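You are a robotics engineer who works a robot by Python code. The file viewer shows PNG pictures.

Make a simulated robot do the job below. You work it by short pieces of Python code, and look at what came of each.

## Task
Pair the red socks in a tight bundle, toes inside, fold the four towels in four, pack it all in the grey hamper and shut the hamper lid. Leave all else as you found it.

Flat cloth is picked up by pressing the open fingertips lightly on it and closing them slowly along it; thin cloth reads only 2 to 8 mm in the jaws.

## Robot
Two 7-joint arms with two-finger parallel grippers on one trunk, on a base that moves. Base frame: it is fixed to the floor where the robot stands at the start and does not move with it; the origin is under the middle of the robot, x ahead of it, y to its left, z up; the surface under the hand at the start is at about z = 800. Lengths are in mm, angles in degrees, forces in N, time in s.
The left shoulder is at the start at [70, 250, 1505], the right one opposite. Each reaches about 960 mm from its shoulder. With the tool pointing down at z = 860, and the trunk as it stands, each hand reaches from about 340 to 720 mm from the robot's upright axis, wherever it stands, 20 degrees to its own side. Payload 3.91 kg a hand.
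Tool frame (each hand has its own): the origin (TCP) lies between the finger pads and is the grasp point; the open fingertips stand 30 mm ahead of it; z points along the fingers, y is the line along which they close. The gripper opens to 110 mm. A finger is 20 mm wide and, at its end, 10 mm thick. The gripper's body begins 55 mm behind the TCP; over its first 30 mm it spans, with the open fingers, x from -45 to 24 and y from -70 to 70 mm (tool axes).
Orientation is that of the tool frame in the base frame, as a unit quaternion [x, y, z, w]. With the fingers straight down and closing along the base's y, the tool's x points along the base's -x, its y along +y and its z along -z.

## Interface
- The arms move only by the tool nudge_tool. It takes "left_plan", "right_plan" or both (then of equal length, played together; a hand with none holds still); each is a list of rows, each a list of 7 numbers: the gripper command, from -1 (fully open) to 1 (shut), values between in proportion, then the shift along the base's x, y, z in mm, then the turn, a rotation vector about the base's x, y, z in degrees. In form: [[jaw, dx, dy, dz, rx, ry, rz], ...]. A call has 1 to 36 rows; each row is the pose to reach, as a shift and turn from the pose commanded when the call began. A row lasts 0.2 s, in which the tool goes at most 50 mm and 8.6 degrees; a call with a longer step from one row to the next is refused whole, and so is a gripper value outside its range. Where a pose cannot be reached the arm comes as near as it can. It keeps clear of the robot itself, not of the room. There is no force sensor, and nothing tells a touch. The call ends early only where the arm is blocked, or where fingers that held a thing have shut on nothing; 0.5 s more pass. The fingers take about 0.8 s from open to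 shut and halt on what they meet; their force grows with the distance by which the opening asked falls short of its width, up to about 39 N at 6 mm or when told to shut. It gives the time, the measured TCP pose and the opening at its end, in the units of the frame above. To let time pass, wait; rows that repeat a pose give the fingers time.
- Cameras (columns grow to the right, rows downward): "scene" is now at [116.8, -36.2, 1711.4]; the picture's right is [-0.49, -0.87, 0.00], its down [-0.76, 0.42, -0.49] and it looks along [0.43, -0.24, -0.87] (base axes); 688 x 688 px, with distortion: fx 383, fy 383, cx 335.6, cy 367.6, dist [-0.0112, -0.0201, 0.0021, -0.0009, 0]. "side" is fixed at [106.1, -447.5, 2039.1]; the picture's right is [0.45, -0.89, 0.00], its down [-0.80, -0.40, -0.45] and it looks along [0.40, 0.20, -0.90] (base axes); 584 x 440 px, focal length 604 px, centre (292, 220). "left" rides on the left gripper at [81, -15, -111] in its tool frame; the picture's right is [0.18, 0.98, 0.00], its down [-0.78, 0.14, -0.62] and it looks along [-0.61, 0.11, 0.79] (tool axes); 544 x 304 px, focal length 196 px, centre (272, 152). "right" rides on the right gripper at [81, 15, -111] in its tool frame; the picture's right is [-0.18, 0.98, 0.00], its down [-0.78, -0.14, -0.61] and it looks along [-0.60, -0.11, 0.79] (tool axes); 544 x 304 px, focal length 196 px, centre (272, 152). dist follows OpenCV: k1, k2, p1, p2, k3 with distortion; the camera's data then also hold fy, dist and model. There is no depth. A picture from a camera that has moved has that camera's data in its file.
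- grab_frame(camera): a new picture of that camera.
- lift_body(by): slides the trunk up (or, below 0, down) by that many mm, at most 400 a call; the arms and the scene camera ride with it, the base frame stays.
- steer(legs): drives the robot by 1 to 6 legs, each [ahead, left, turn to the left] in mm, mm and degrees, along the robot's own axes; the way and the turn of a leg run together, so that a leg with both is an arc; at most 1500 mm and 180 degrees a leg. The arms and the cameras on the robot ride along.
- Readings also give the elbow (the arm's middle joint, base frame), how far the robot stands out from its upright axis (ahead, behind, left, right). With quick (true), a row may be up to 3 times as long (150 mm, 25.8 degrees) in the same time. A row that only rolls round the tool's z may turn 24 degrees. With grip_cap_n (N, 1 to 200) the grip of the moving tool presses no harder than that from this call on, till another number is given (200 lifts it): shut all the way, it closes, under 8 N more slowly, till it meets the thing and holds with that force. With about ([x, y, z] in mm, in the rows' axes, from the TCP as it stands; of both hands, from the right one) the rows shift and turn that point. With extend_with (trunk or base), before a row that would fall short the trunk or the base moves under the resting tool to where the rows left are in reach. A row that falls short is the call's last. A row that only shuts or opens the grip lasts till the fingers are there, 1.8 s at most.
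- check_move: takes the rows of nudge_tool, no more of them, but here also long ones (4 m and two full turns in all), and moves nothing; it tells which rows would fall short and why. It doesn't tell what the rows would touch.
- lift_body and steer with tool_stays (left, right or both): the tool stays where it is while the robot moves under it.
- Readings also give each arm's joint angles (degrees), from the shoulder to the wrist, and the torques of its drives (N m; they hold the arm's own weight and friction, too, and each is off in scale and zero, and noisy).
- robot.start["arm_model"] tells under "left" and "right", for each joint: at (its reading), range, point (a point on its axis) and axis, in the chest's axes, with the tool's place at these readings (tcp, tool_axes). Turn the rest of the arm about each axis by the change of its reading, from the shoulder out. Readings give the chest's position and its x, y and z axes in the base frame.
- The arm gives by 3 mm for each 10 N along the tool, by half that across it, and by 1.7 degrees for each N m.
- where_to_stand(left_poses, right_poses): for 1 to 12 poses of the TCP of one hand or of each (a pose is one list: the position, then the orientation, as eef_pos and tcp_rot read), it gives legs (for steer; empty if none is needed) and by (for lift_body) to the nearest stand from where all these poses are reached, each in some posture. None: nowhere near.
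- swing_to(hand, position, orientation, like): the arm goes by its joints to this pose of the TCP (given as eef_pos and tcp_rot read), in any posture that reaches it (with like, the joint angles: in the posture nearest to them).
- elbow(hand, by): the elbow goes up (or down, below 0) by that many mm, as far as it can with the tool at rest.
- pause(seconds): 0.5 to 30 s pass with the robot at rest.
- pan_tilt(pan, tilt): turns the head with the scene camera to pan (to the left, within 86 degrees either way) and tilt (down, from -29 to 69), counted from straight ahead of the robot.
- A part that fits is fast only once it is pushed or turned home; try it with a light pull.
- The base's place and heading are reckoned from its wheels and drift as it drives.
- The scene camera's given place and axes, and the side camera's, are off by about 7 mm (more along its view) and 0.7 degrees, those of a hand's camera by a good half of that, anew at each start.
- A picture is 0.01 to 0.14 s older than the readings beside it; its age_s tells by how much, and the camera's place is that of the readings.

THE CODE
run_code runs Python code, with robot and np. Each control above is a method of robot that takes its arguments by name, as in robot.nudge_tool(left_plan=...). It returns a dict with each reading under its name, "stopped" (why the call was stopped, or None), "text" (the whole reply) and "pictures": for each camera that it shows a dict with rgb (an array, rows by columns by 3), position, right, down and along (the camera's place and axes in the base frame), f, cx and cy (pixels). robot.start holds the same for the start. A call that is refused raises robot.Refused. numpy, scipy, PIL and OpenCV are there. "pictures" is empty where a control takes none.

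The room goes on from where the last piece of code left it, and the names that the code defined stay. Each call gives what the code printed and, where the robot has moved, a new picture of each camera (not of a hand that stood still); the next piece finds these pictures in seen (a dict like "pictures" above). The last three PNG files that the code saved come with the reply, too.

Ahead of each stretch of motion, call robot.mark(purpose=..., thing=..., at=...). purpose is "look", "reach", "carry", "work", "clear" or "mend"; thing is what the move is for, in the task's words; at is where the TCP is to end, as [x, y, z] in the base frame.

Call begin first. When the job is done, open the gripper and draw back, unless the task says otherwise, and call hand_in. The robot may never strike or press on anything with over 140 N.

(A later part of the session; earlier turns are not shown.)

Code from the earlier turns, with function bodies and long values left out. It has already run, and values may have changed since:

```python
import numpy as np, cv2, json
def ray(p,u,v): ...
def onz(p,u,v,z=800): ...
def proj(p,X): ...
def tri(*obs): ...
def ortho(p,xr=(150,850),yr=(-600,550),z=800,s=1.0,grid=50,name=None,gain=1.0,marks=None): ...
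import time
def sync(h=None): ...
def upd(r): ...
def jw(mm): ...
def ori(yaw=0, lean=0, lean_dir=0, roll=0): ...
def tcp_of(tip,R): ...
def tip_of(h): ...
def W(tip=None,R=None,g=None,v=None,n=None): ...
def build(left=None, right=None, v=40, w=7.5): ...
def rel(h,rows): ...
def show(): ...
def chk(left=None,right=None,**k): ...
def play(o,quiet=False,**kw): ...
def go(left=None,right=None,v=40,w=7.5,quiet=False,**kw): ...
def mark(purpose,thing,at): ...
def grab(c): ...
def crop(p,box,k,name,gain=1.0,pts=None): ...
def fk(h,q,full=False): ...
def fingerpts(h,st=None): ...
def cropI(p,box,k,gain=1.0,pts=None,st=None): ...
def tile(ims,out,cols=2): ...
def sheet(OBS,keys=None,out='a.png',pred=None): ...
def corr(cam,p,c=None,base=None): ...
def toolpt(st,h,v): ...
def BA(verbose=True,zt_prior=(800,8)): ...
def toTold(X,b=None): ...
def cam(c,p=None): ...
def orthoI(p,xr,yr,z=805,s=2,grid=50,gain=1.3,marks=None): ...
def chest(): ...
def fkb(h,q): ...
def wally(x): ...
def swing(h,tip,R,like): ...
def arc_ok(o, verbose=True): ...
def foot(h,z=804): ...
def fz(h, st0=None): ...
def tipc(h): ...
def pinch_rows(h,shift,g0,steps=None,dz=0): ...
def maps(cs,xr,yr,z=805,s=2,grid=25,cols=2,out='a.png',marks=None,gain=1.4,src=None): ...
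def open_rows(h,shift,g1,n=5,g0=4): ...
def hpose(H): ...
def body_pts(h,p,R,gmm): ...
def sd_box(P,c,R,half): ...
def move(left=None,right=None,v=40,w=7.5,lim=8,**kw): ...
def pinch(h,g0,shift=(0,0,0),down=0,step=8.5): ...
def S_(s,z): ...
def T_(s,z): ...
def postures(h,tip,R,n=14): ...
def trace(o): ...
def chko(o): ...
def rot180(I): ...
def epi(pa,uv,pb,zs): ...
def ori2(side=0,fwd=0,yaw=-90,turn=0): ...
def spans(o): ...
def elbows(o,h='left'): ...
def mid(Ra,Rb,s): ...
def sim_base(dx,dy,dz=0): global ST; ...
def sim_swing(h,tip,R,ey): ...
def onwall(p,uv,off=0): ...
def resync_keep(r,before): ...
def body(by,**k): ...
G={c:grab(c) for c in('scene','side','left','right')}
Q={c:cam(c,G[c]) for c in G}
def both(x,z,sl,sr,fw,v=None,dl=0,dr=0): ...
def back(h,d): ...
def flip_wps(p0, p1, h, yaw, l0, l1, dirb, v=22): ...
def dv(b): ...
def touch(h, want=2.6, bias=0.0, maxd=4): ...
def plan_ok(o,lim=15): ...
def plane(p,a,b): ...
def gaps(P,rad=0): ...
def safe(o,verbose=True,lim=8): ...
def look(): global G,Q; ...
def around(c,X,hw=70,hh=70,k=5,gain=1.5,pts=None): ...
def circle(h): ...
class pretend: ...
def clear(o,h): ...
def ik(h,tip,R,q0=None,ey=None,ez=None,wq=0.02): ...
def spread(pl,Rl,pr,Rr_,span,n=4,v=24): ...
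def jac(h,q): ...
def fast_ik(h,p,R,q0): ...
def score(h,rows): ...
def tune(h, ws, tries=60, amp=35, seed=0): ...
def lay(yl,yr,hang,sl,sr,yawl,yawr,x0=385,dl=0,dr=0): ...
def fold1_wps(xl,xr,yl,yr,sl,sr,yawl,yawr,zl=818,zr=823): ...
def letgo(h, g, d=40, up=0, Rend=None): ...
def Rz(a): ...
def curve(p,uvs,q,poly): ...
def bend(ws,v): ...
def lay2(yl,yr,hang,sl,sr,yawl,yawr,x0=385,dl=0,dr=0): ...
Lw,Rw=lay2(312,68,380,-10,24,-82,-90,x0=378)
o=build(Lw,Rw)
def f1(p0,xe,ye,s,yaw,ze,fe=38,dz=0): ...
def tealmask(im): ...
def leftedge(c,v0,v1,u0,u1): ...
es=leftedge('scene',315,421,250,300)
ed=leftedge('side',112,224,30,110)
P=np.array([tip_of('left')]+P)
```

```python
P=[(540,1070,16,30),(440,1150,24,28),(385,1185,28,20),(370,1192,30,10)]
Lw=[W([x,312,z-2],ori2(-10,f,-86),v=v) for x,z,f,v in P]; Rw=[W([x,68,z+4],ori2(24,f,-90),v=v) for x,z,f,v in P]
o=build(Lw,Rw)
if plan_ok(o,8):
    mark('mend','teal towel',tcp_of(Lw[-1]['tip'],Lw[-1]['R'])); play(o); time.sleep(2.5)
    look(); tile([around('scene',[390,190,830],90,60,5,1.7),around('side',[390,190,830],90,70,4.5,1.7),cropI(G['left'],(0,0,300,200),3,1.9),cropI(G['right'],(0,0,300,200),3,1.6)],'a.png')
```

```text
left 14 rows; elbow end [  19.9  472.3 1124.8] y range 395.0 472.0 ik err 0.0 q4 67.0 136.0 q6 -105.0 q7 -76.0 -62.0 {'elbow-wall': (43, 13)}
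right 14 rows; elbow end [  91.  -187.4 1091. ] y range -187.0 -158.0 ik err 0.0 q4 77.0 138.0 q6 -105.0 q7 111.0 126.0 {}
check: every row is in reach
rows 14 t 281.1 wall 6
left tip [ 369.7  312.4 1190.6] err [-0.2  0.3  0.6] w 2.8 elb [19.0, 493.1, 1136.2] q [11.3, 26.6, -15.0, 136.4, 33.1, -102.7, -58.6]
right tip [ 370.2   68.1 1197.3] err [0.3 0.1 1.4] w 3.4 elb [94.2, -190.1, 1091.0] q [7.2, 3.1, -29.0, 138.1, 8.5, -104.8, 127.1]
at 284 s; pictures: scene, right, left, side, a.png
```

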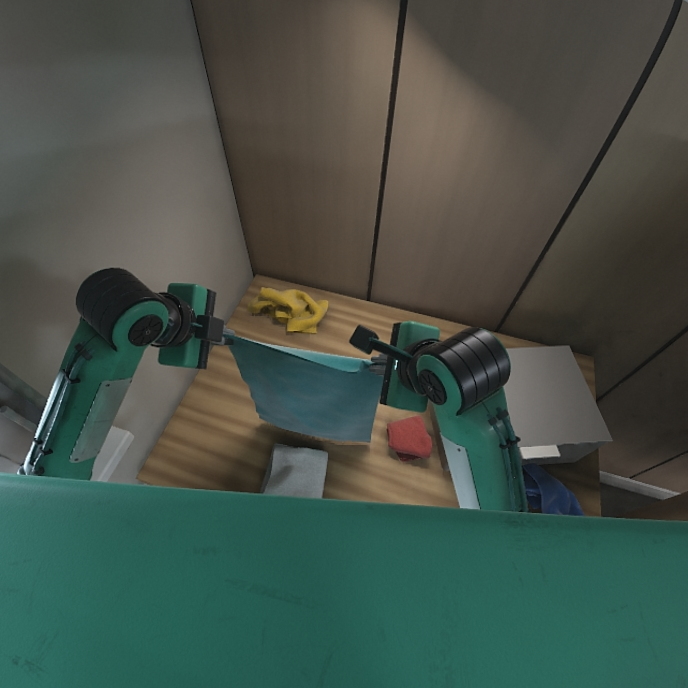

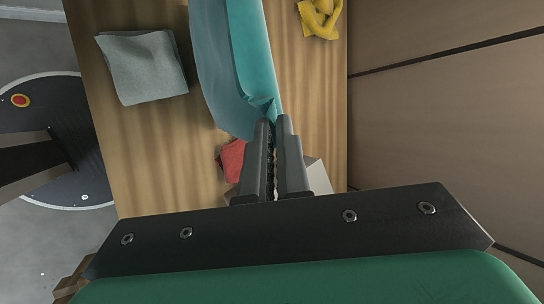

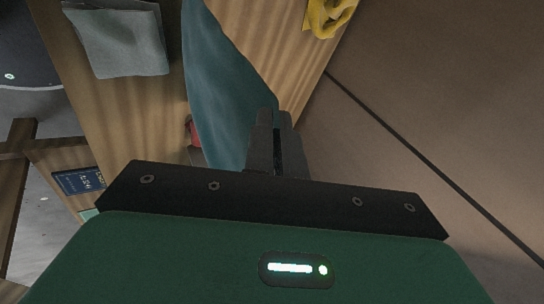

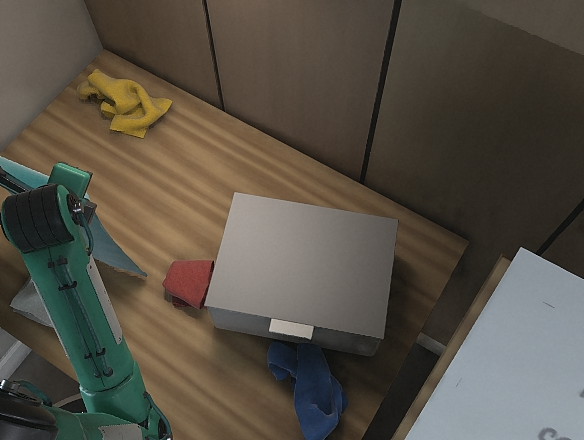

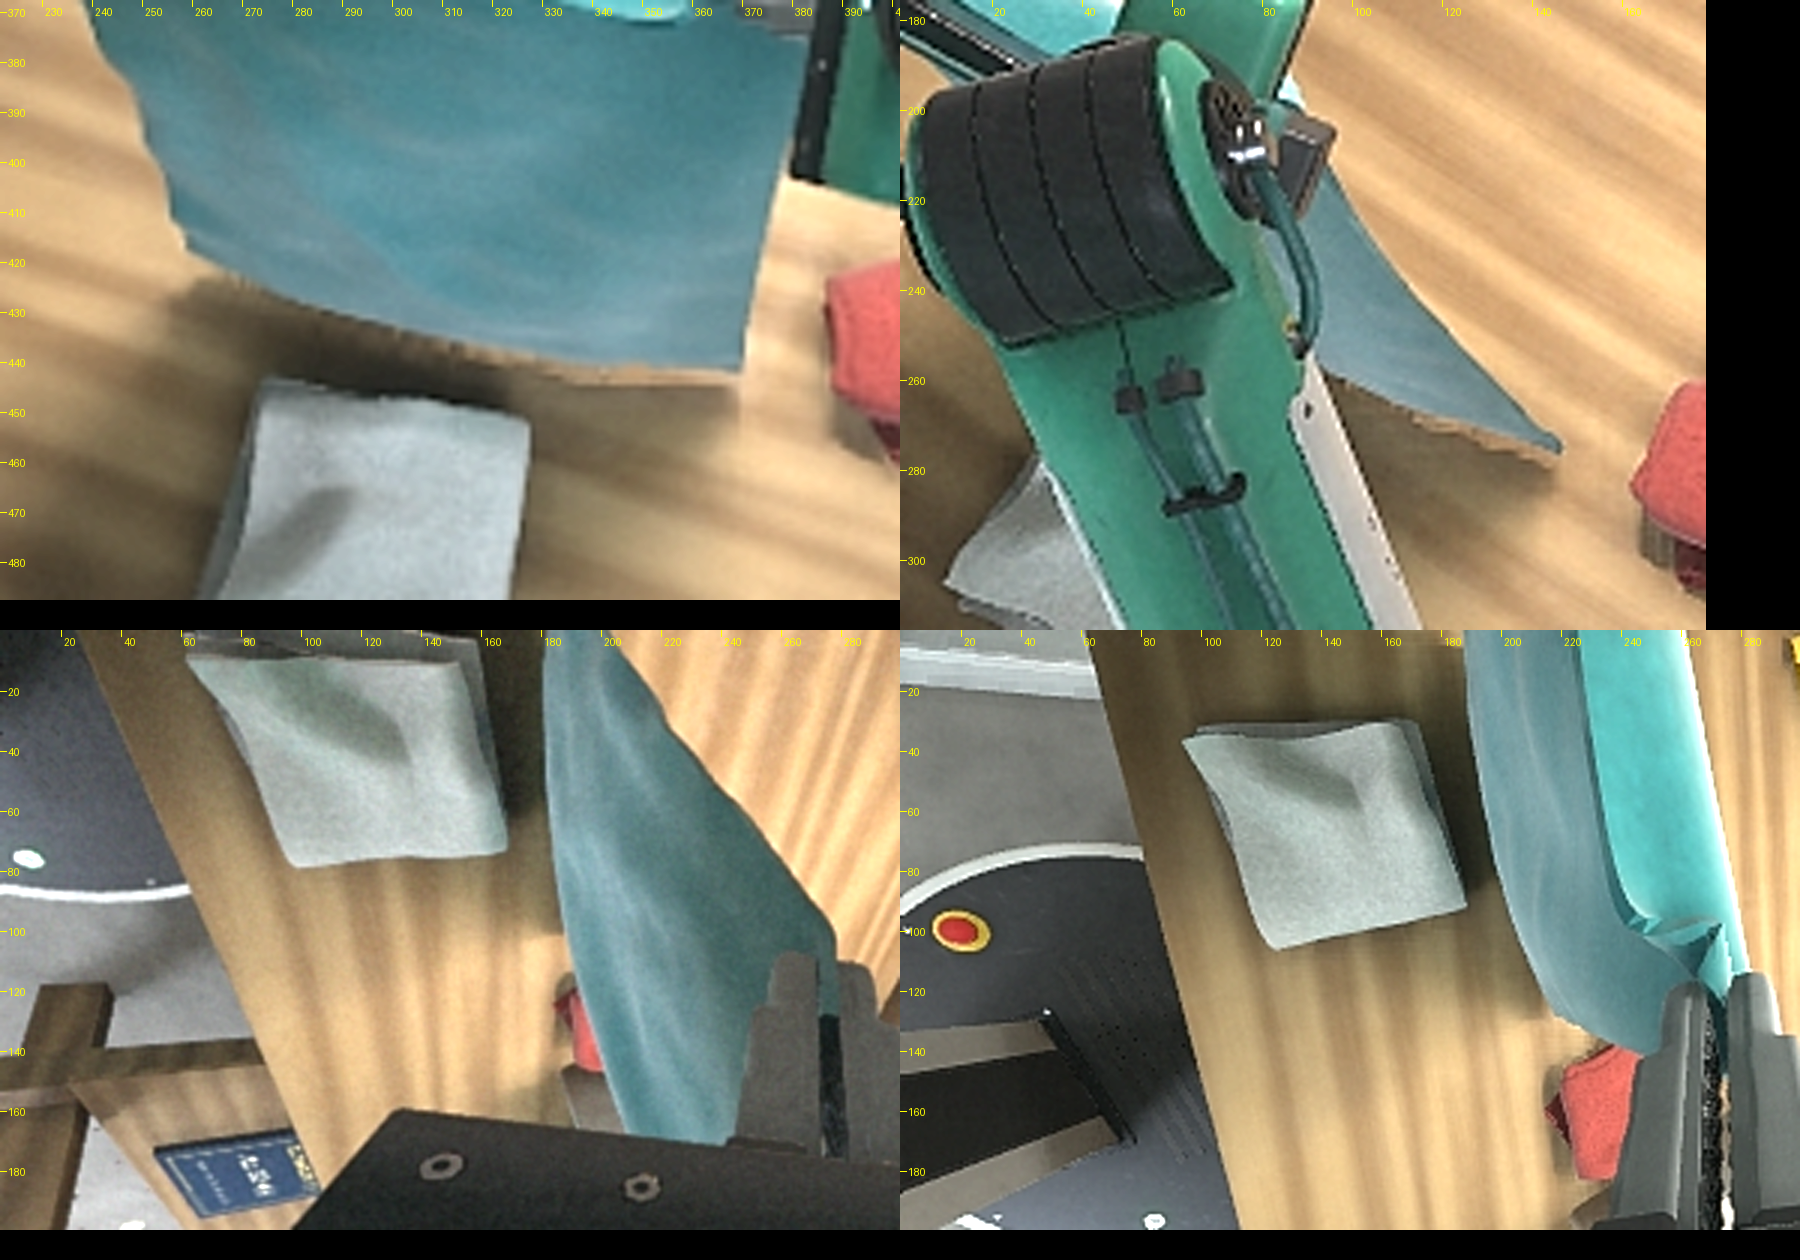

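```python
P=[(415,1180,28,24),(470,1160,24,28),(530,1118,20,30),(592,1050,15,30),(640,982,10,24)]
Lw=[W([x,312,z-2],ori2(-10,f,-84),v=v) for x,z,f,v in P]; Rw=[W([x,68,z+4],ori2(24,f,-90),v=v) for x,z,f,v in P]
o=build(Lw,Rw)
if plan_ok(o,8):
    mark('work','teal towel',tcp_of(Lw[-1]['tip'],Lw[-1]['R'])); play(o)
    look(); maps(['scene','side'],(330,720),(0,400),z=803,s=1.8,grid=25,out='a.png')
```

```text
left 14 rows; elbow end [ 234.3  389.4 1211.2] y range 389.0 488.0 ik err 0.0 q4 51.0 132.0 q6 -102.0 q7 -78.0 -59.0 {'upper-wall': (41, 0), 'elbow-wall': (26, 0)}
right 14 rows; elbow end [ 257.5 -148.2 1163.6] y range -187.0 -148.0 ik err 0.0 q4 64.0 134.0 q6 -103.0 q7 108.0 126.0 {}
check: every row is in reach
rows 14 t 287.5 wall 7
left tip [641.3 312.9 979.8] err [ 1.2  0.9 -0.2] w 2.8 elb [230.1, 395.0, 1207.9] q [43.1, 8.1, -27.2, 53.4, 32.3, -79.6, -77.4]
right tip [641.2  68.5 986.6] err [1.2 0.5 0.6] w 3.4 elb [254.0, -150.1, 1159.9] q [32.6, 0.0, -13.7, 65.6, 26.6, -79.9, 107.8]
at 288 s; pictures: scene, right, left, side, a.png
```

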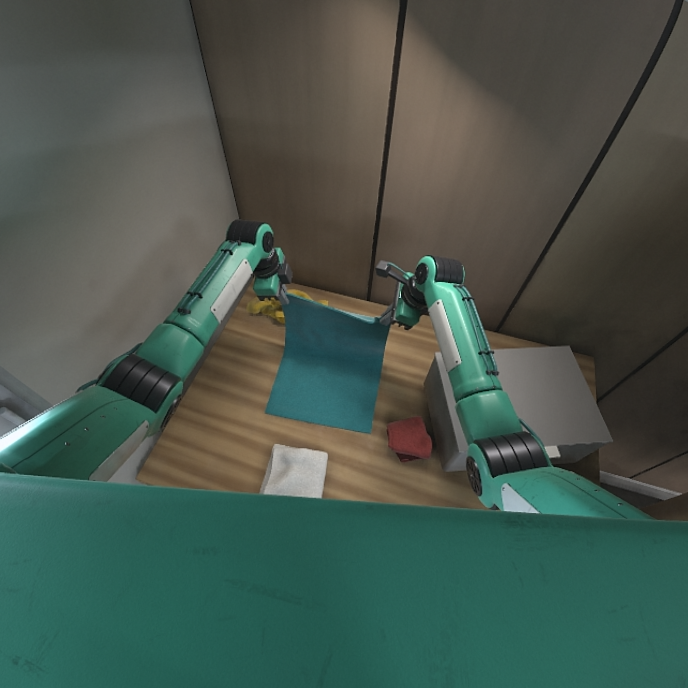

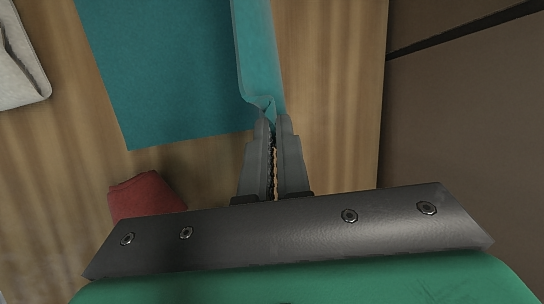

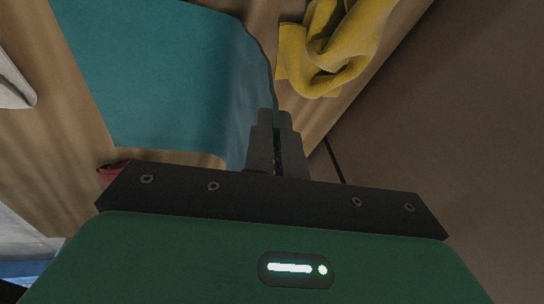

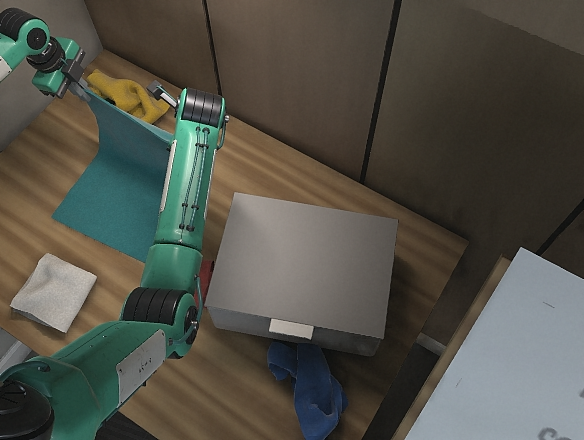

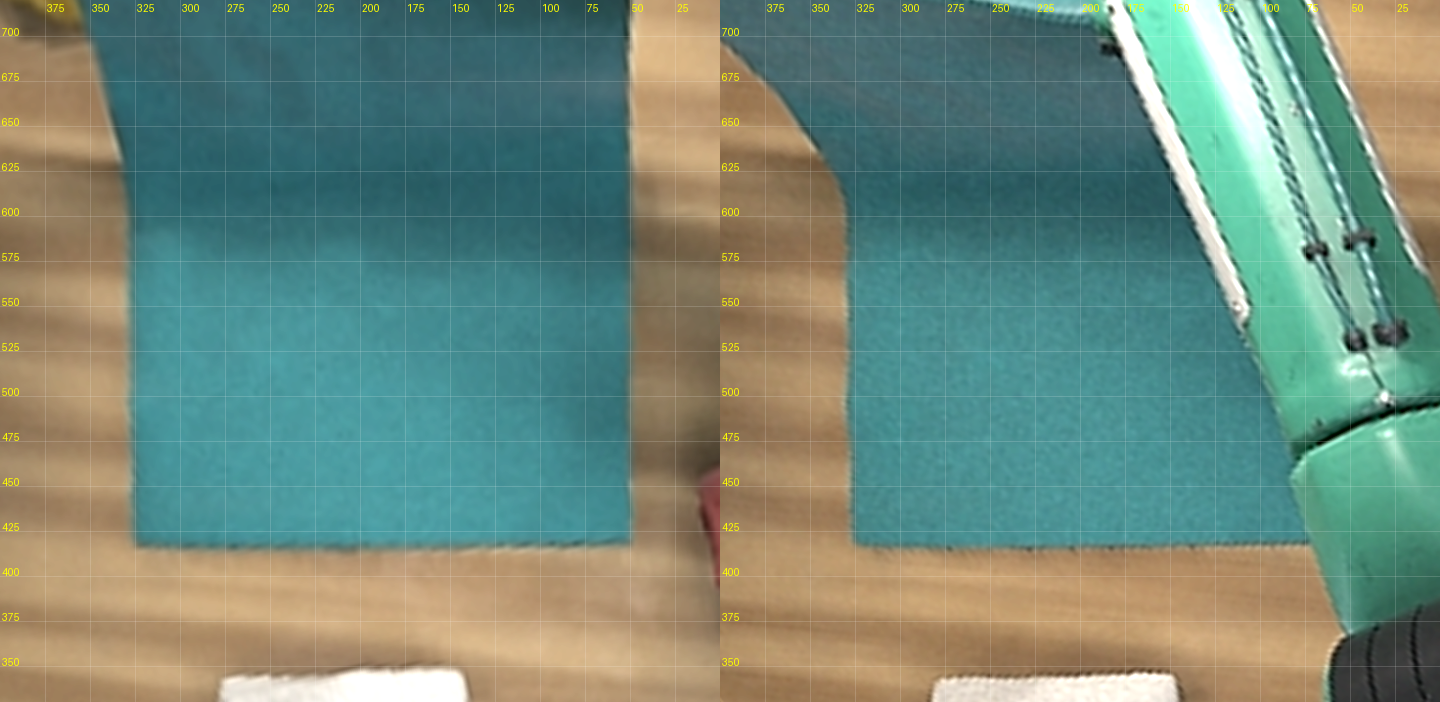

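```python
def f1(p0,xe,ye,s,yaw,ze,fe=36,dz=0):
    h=p0[2]-800
    P=[(0.28,800+.90*h,14,28),(0.60,800+.68*h,22,28),(0.86,800+max(62+dz,.42*h),fe-7,24),(1.0,ze+26,fe-2,16),(1,ze,fe,12)]
    return [W([p0[0]+(xe-p0[0])*f,p0[1]+(ye-p0[1])*f,z],ori2(s,fw,yaw),v=v) for f,z,fw,v in P]
Lw=f1(tipc('left'),442,312,-10,-86,818); Rw=f1(tipc('right'),448,67,24,-90,824,dz=5)
o=build(Lw,Rw)
if plan_ok(o,8):
    mark('work','teal towel',tcp_of(Lw[-1]['tip'],Lw[-1]['R'])); play(o)
    look(); maps(['scene','side'],(370,680),(0,400),z=806,s=1.9,grid=25,out='a.png')
    tile([cropI(G['left'],(170,20,430,200),3,1.8),cropI(G['right'],(150,0,410,180),3,1.5)],'b.png')
```

```text
left 13 rows; elbow end [ -29.2  432.5 1104.1] y range 407.0 442.0 ik err 0.0 q4 61.0 87.0 q6 -80.0 q7 -76.0 -74.0 {'hand-table': (35, 12)}
right 13 rows; elbow end [  17.2 -194.9 1085.8] y range -196.0 -155.0 ik err 0.0 q4 71.0 89.0 q6 -79.0 q7 105.0 109.0 {'hand-table': (25, 12)}
check: every row is in reach
rows 13 t 290.7 wall 6
left tip [442.5 312.7 818.2] err [0.6 0.8 0.2] w 2.8 elb [-31.0, 429.8, 1105.1] q [1.9, 18.6, -26.0, 81.6, 20.7, -38.5, -76.7]
right tip [448.2  67.4 825.1] err [0.2 0.3 1. ] w 3.4 elb [17.1, -198.9, 1086.0] q [-4.1, 2.5, -21.4, 82.6, 10.1, -35.9, 105.9]
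at 291 s; pictures: scene, right, left, side, a.png, b.png
```

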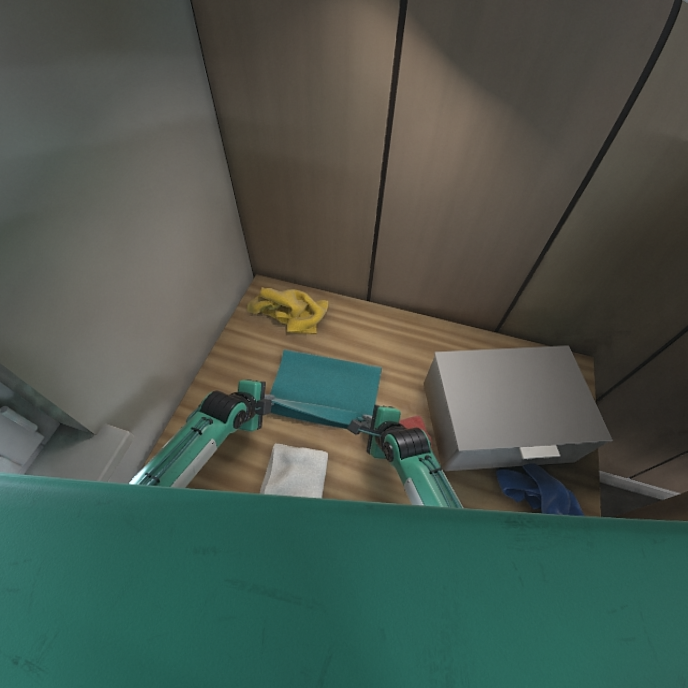

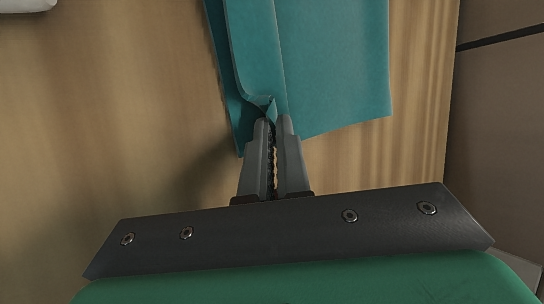

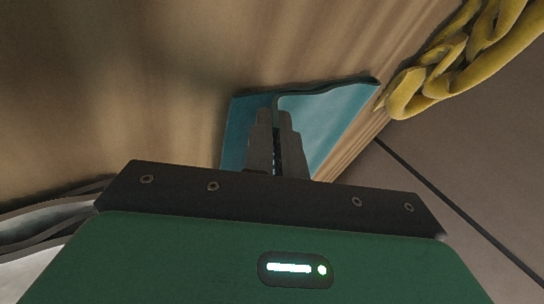

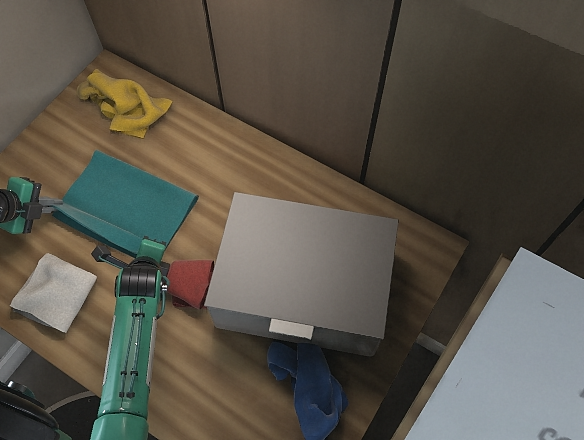

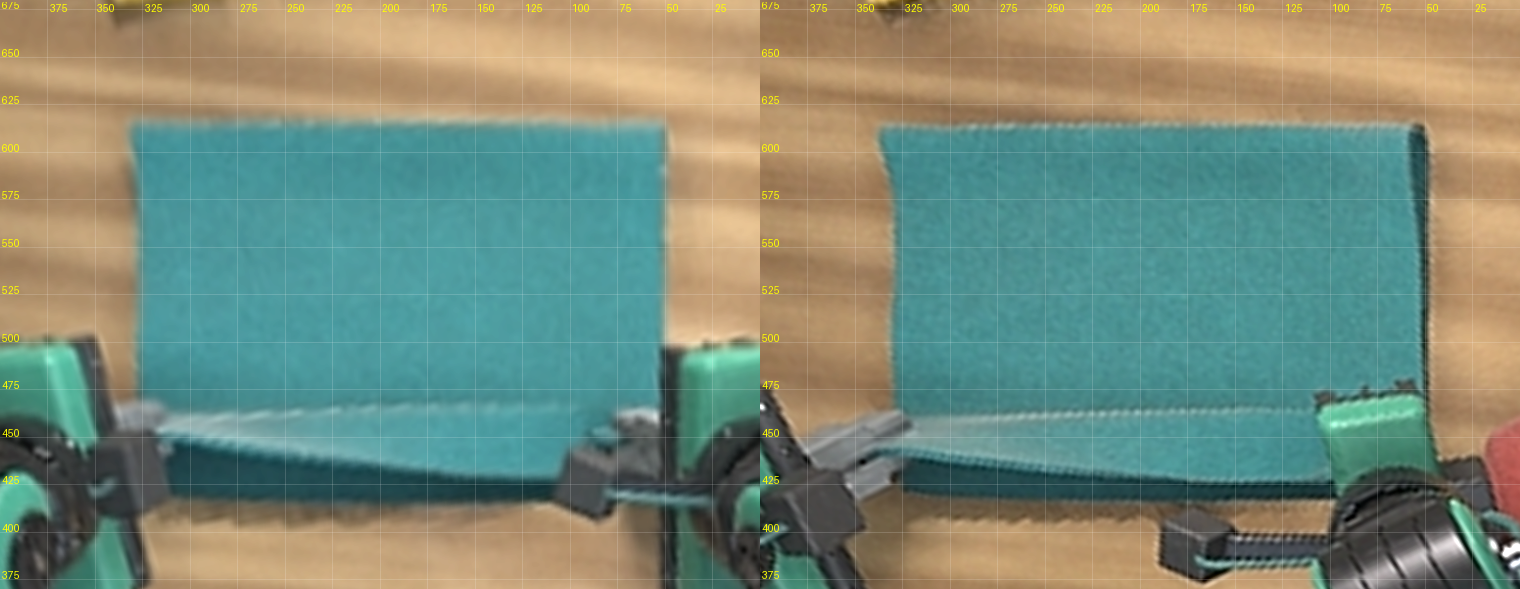

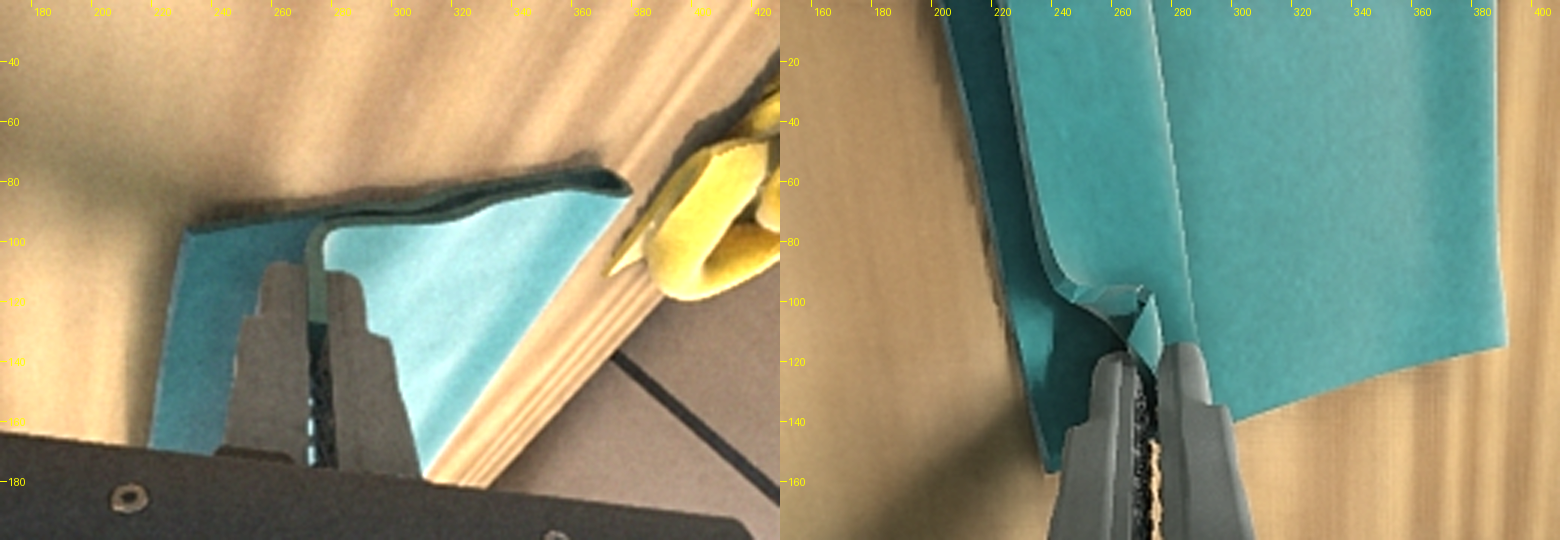

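```python
Lw=letgo('left',22,36)(tipc('left'),3)+[W([430,362,905],ori2(-6,12,-55),g=45,v=28)]
Rw=letgo('right',22,36)(tipc('right'),3)+[W([400,10,915],ori2(10,14,-75),g=45,v=28)]
o=build(Lw,Rw)
if plan_ok(o,8):
    mark('clear','teal towel',tcp_of(Lw[-1]['tip'],Lw[-1]['R'])); play(o)
    look(); maps(['scene','side','left','right'],(380,660),(0,380),z=805,s=2,grid=25,out='a.png',gain=1.5)
```

```text
left 10 rows; elbow end [  15.5  415.6 1104.5] y range 416.0 444.0 ik err 0.0 q4 80.0 93.0 q6 -83.0 q7 -77.0 -50.0 {'hand-table': (37, 0)}
right 10 rows; elbow end [  35.4 -224.4 1088.5] y range -224.0 -196.0 ik err 0.0 q4 81.0 103.0 q6 -82.0 q7 106.0 107.0 {'hand-table': (26, 0)}
check: every row is in reach
rows 10 t 293.9 wall 3
left tip [431.4 362.8 905.4] err [1.3 0.9 0.4] w 45.0 elb [13.0, 414.0, 1103.9] q [7.8, 14.7, -13.4, 91.3, 21.0, -82.8, -50.3]
right tip [401.2  10.2 914.9] err [ 1.1  0.3 -0.1] w 45.3 elb [35.1, -225.1, 1087.0] q [-2.0, 6.8, -23.4, 103.8, 6.3, -82.0, 106.4]
at 294 s; pictures: scene, right, left, side, a.png
```

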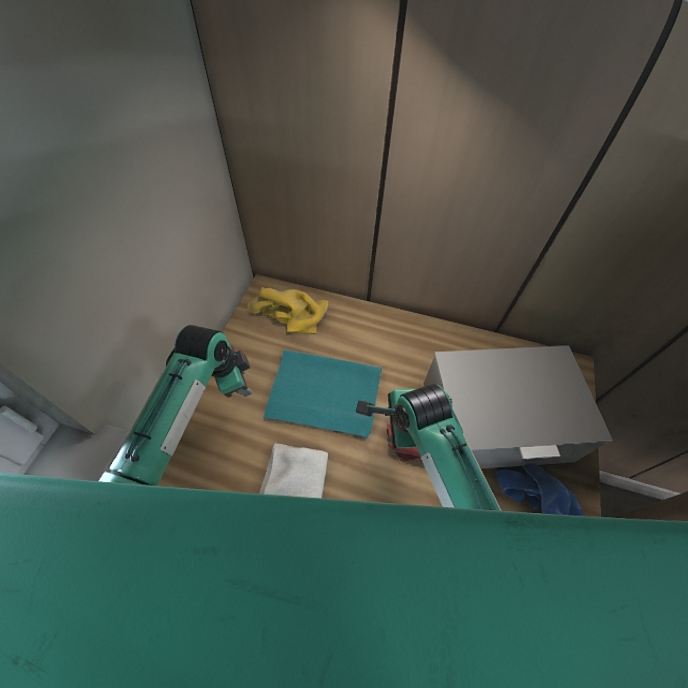

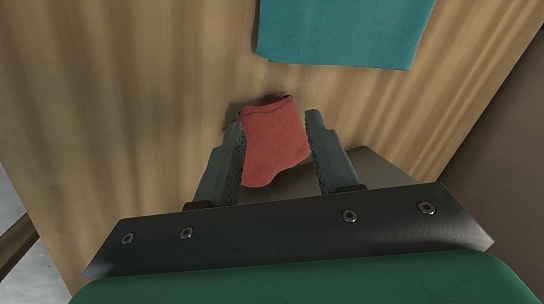

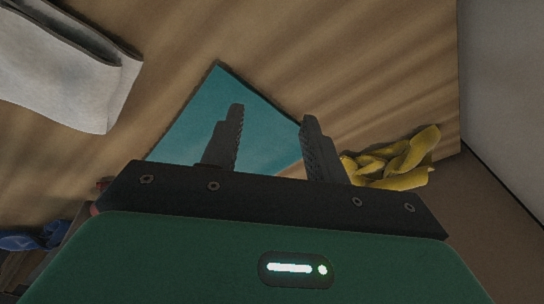

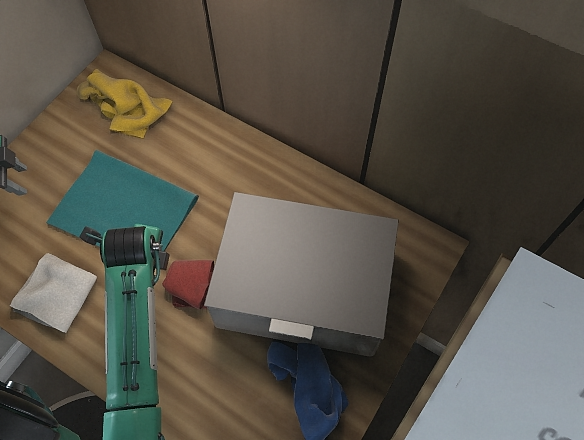

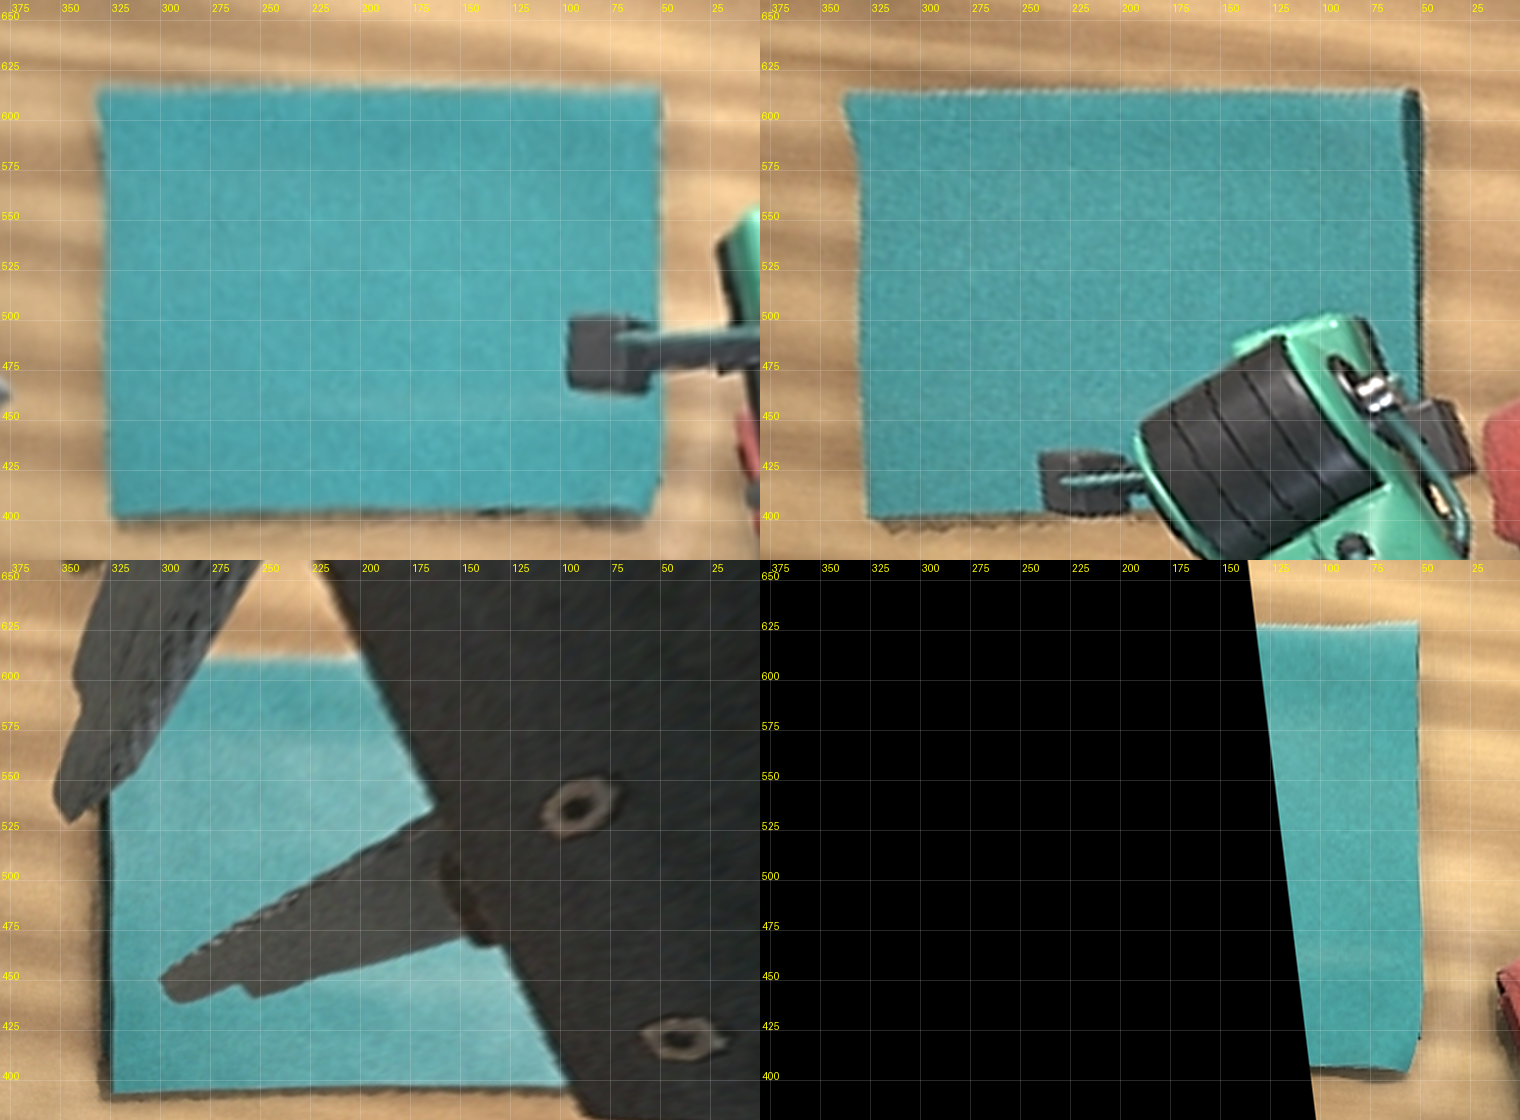

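```python
print([ (k,type(v)) for k,v in vars(pretend).items()][:6])
Rp=ori(0,5,-90); x=512
Lw=[W([480,330,925],ori(-25,7,-40),g=58,v=30),W([x,302,920],Rp,v=20)]
Rw=[W([350,-50,990],ori(-80,12,10),v=32),W([310,-110,1030],ori(-85,12,10),g=70,v=30)]
o=build(Lw,Rw); plan_ok(o,8)
def flipw(x,y0,y1,le,ze=817,hmax=None):
    s=np.sign(y1-y0); D=abs(y1-y0); db=90*s; h=hmax or 0.45*D
    P=[(0.13,.70,3,20),(0.33,.95,-.2*le,22),(0.54,1,-.45*le,22),(0.77,.80,-.72*le,22),(0.93,.48,-.92*le,20)]
    ws=[W([x,y0+(y1-y0)*f,800+h*k],ori(0,abs(l),db if l>=0 else db+180),v=v) for f,k,l,v in P]
    return ws+[W([x,y1,ze],ori(0,le,db+180),v=13)]
for dz in(-70,-100):
    for le in(28,36):
        print(dz,le)
        o=build([dict(w,tip=w['tip']+[0,0,-dz]) for w in [W([x,302,800],Rp,g=58)]+flipw(x,278,111,le)])
        E=elbows(o,'left'); print(E[-1].round(1),E[:,1].max().round(),E[:,3].max().round(1))
```

```text
[('__module__', <class 'str'>), ('__firstlineno__', <class 'int'>), ('__init__', <class 'function'>), ('__enter__', <class 'function'>), ('__exit__', <class 'function'>), ('__static_attributes__', <class 'tuple'>)]
left 8 rows; elbow end [ 141.8  307.6 1131.8] y range 308.0 399.0 ik err 0.0 q4 69.0 89.0 q6 -94.0 q7 -44.0 -2.0 {}
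right 8 rows; elbow end [ -36.3 -278.9 1101.7] y range -279.0 -229.0 ik err 0.0 q4 108.0 133.0 q6 -104.0 q7 108.0 112.0 {}
check: every row is in reach
-70 28
[ 237.   214.4 1218.9    0.   -89.2] 397.0 0.0
-70 36
[ 253.7  182.2 1252.9    5.5  -86.7] 397.0 5.5
-100 28
[ 228.9  227.  1206.5    0.   -96. ] 398.0 0.0
-100 36
[ 247.7  199.1 1237.1    0.   -95. ] 398.0 0.0
at 294 s; pictures: scene, side
```

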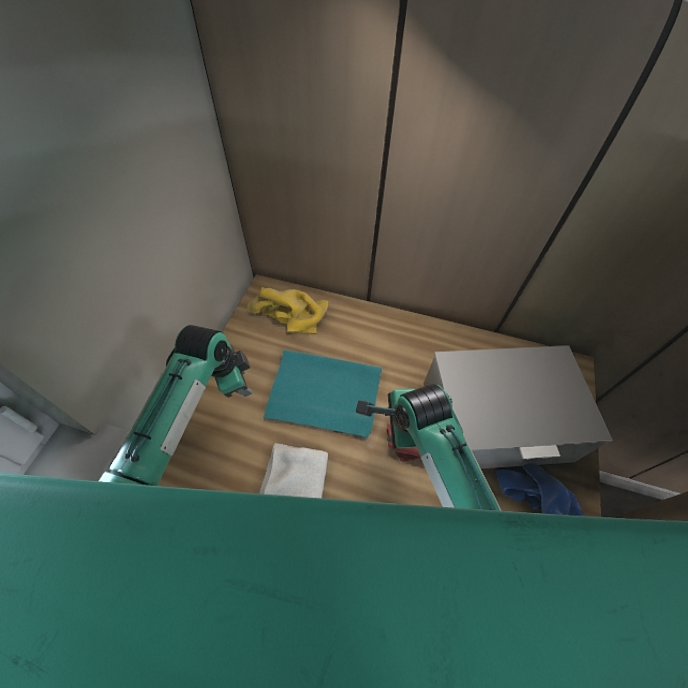

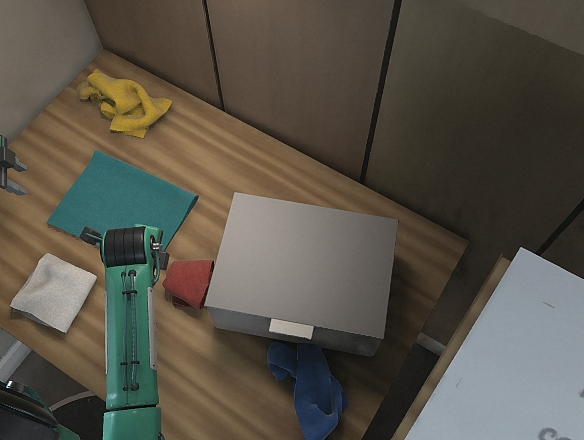

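```python
Rw=[W([340,-40,995],ori(-80,12,10),v=32),W([285,-85,1045],ori(-85,14,10),g=70,v=30)]
mark('reach','teal towel',tcp_of([x,302,800],Rp))
if move(Lw,Rw):
    body(-100); show()
    look(); tile([cropI(G['left'],(150,20,420,200),4,1.6),orthoI(Q['left'],(440,590),(240,370),804,5,10,1.6,foot('left'))],'c.png')
```

```text
left 8 rows; elbow end [ 141.8  307.6 1131.8] y range 308.0 399.0 ik err 0.0 q4 69.0 89.0 q6 -94.0 q7 -44.0 -2.0 {}
right 8 rows; elbow end [ -54.7 -268.7 1102.6] y range -269.0 -228.0 ik err 0.0 q4 108.0 137.0 q6 -105.0 q7 108.0 115.0 {}
rows 8 t 296.0 wall 1
left tip [513.3 302.6 919.7] err [ 1.3  0.6 -0.3] w 57.0 elb [141.0, 304.0, 1131.0] q [24.4, -4.1, -4.0, 69.9, 3.0, -94.6, -2.2]
right tip [ 285.9  -85.6 1045.1] err [ 0.8 -0.4  0.1] w 69.4 elb [-53.1, -274.1, 1103.0] q [-16.0, 11.7, -19.2, 137.1, 0.3, -104.9, 115.3]
None [-75.6, 50.9, 1386.2]
left tip [513.2 302.8 820.4] err [1.1 0.8 0.4] w 57.0 elb [140.2, 302.9, 1031.1] q [24.3, -4.2, -3.8, 70.1, 2.8, -94.7, -2.5]
right tip [286.3 -84.8 945.9] err [1.2 0.4 0.9] w 69.4 elb [-52.0, -274.1, 1002.9] q [-15.7, 11.8, -19.5, 137.1, 0.3, -105.2, 115.6]
at 298 s; pictures: scene, right, left, side
```

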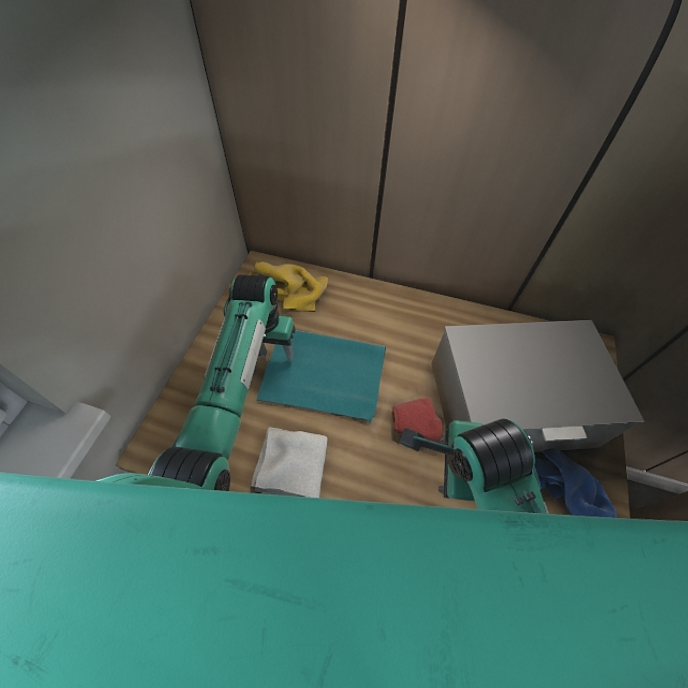

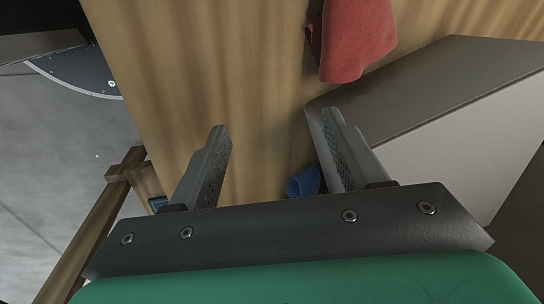

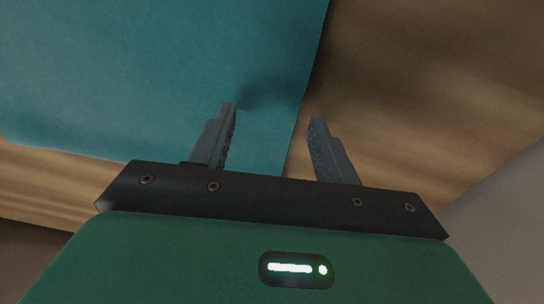

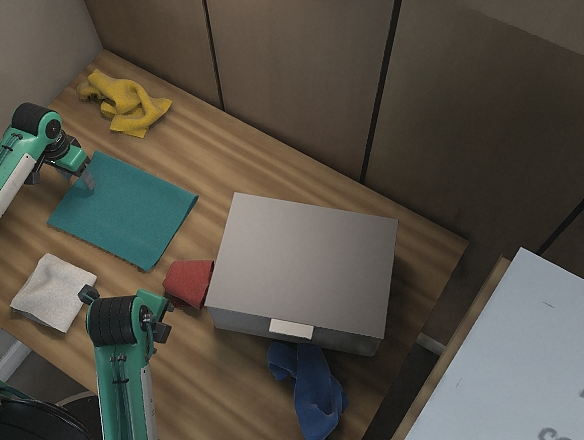

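```python
_n=[0]
def T(ims,cols=2):
    _n[0]+=1; tile(ims,'p%d.png'%_n[0],cols)
look(); T([cropI(G['left'],(150,20,420,200),3,1.6),orthoI(Q['left'],(440,590),(240,370),803,4,10,1.6,foot('left'))])
```

```text
at 298 s; pictures: p1.png
```

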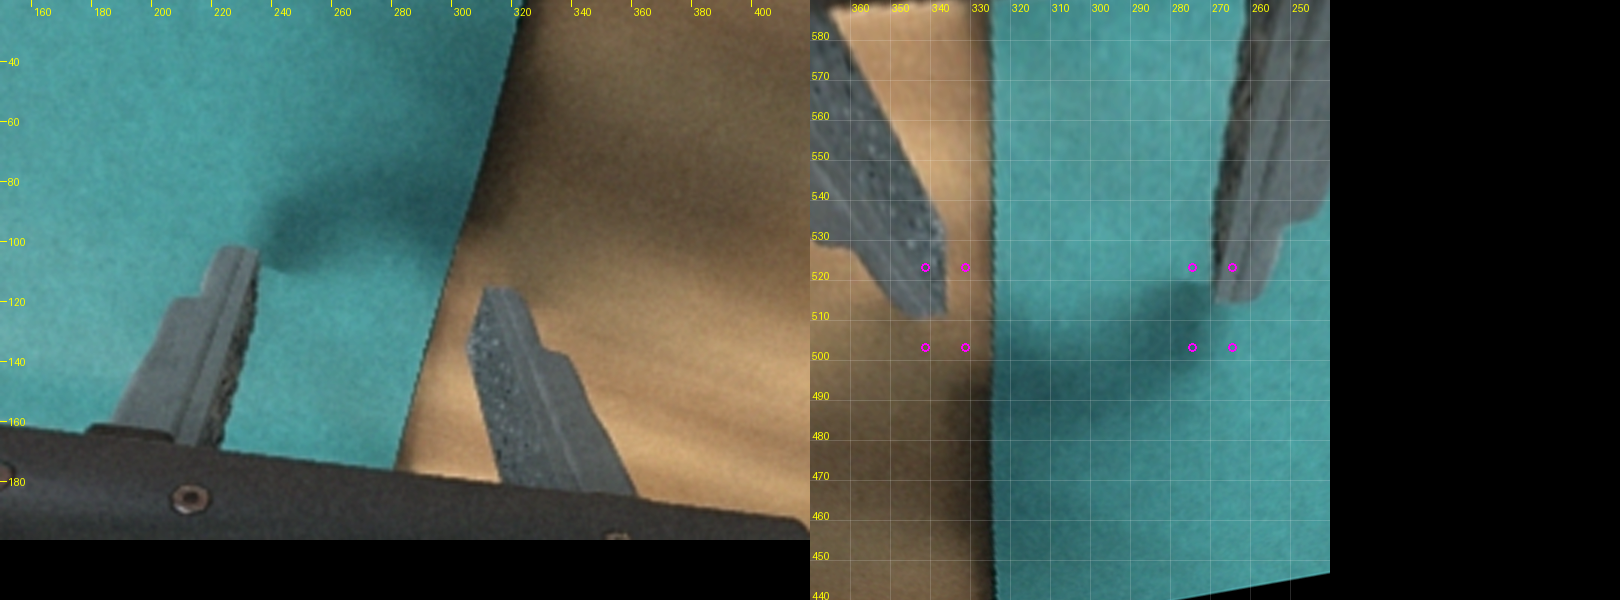

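```python
move(left=[W([x,301,800.5],v=10)],quiet=True); d,e=touch('left'); print(d,e)
rows=pinch('left',57,(0,-20,-1.5),max(d,0),step=8)
mark('work','teal towel',rows[-1][0]); play({'left':rows})
move(left=[W(tipc('left')+[0,-6,36],ori(0,8,-90),v=18)])
look(); T([cropI(G['left'],(120,0,420,200),3,1.6),around('right',tipc('left'),70,55,5,1.6),around('scene',tipc('left'),55,45,7,1.5),around('side',tipc('left'),55,45,7,1.5)])
```

```text
left 2 rows; elbow end [ 142.1  303.7 1032.9] y range 304.0 304.0 ik err 0.0 q4 66.0 68.0 q6 -93.0 q7 -3.0 -3.0 {}
1.8858409427523157 0.7141590572476844
rows 8 t 300.3 wall 3
left tip [514.8 281.4 802.9] err [2.7 0.4 5.8] w 7.8 elb [142.1, 293.1, 1033.0] q [24.5, -5.6, -4.9, 66.7, 1.9, -91.5, -1.2]
right tip [285.9 -85.4 945.3] err [ 0.8 -0.2  0.3] w 69.4 elb [-52.0, -274.1, 1002.9] q [-15.7, 11.9, -19.4, 137.0, 0.4, -105.0, 115.6]
left 3 rows; elbow end [ 142.2  290.8 1034.2] y range 291.0 293.0 ik err 0.0 q4 67.0 70.0 q6 -96.0 q7 -2.0 -1.0 {}
rows 3 t 301.2 wall 2
left tip [512.5 275.5 833.9] err [0.4 0.5 0.8] w 7.1 elb [139.9, 291.0, 1030.9] q [24.1, -6.0, -3.7, 72.0, 4.1, -96.6, -1.9]
right tip [286.1 -85.2 945.5] err [ 1.  -0.   0.5] w 69.4 elb [-52.0, -274.1, 1002.9] q [-15.8, 11.9, -19.5, 137.1, 0.3, -105.1, 115.6]
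Traceback (most recent call last):
  File "code146", line 5, in <module>
    look(); T([cropI(G['left'],(120,0,420,200),3,1.6),around('right',tipc('left'),70,55,5,1.6),around('scene',tipc('left'),55,45,7,1.5),around('side',tipc('left'),55,45,7,1.5)])
                                                      ~~~~~~^^^^^^^^^^^^^^^^^^^^^^^^^^^^^^^^^^
  File "code79", line 5, in around
    u,v=proj(Q[c],X); return cropI(G[c],(u-hw,v-hh,u+hw,v+hh),k,gain,pts)
                             ~~~~~^^^^^^^^^^^^^^^^^^^^^^^^^^^^^^^^^^^^^^^
  File "code6", line 5, in cropI
    im=cv2.resize(pad[y0+200:y1+200,x0+200:x1+200],None,fx=k,fy=k,interpolation=cv2.INTER_CUBIC)
cv2.error: OpenCV(4.12.0) /io/opencv/modules/imgproc/src/resize.cpp:4208: error: (-215:Assertion failed) !ssize.empty() in function 'resize'
at 301 s; pictures: scene, left, side
```

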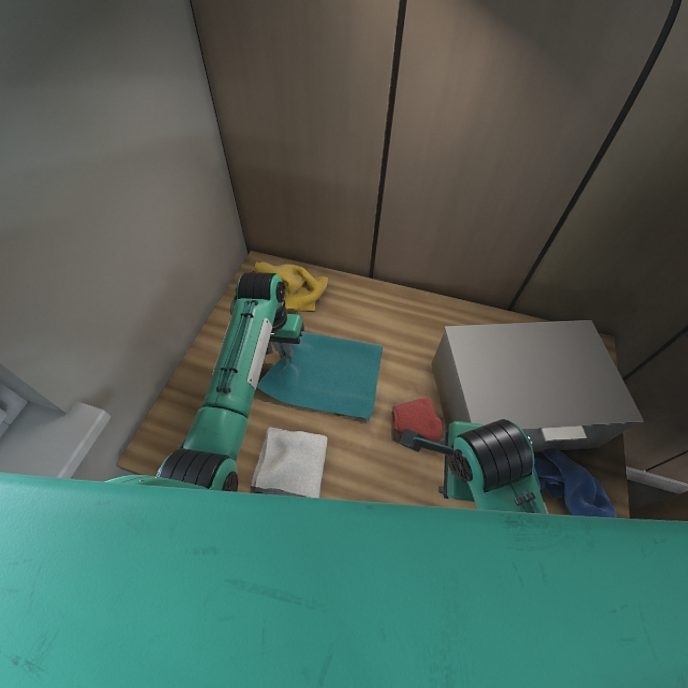

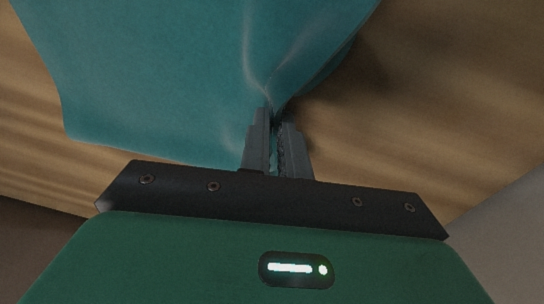

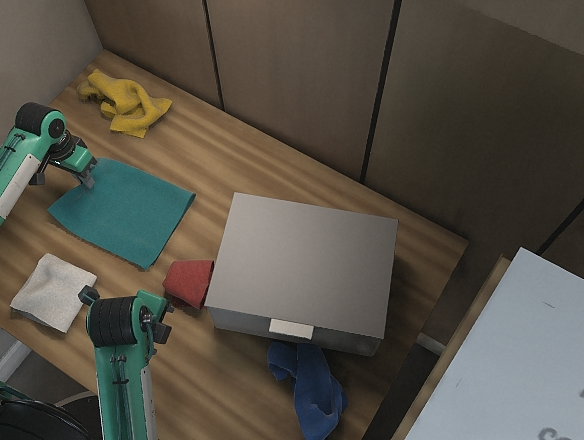

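```python
look(); T([cropI(G['left'],(160,0,420,200),3.4,2.0),orthoI(Q['scene'],(380,650),(20,370),806,2.5,25,1.6),around('side',tipc('left'),55,55,6,1.6),around('scene',tipc('left'),55,55,6,1.6)])
```

```text
at 301 s; pictures: p2.png
```

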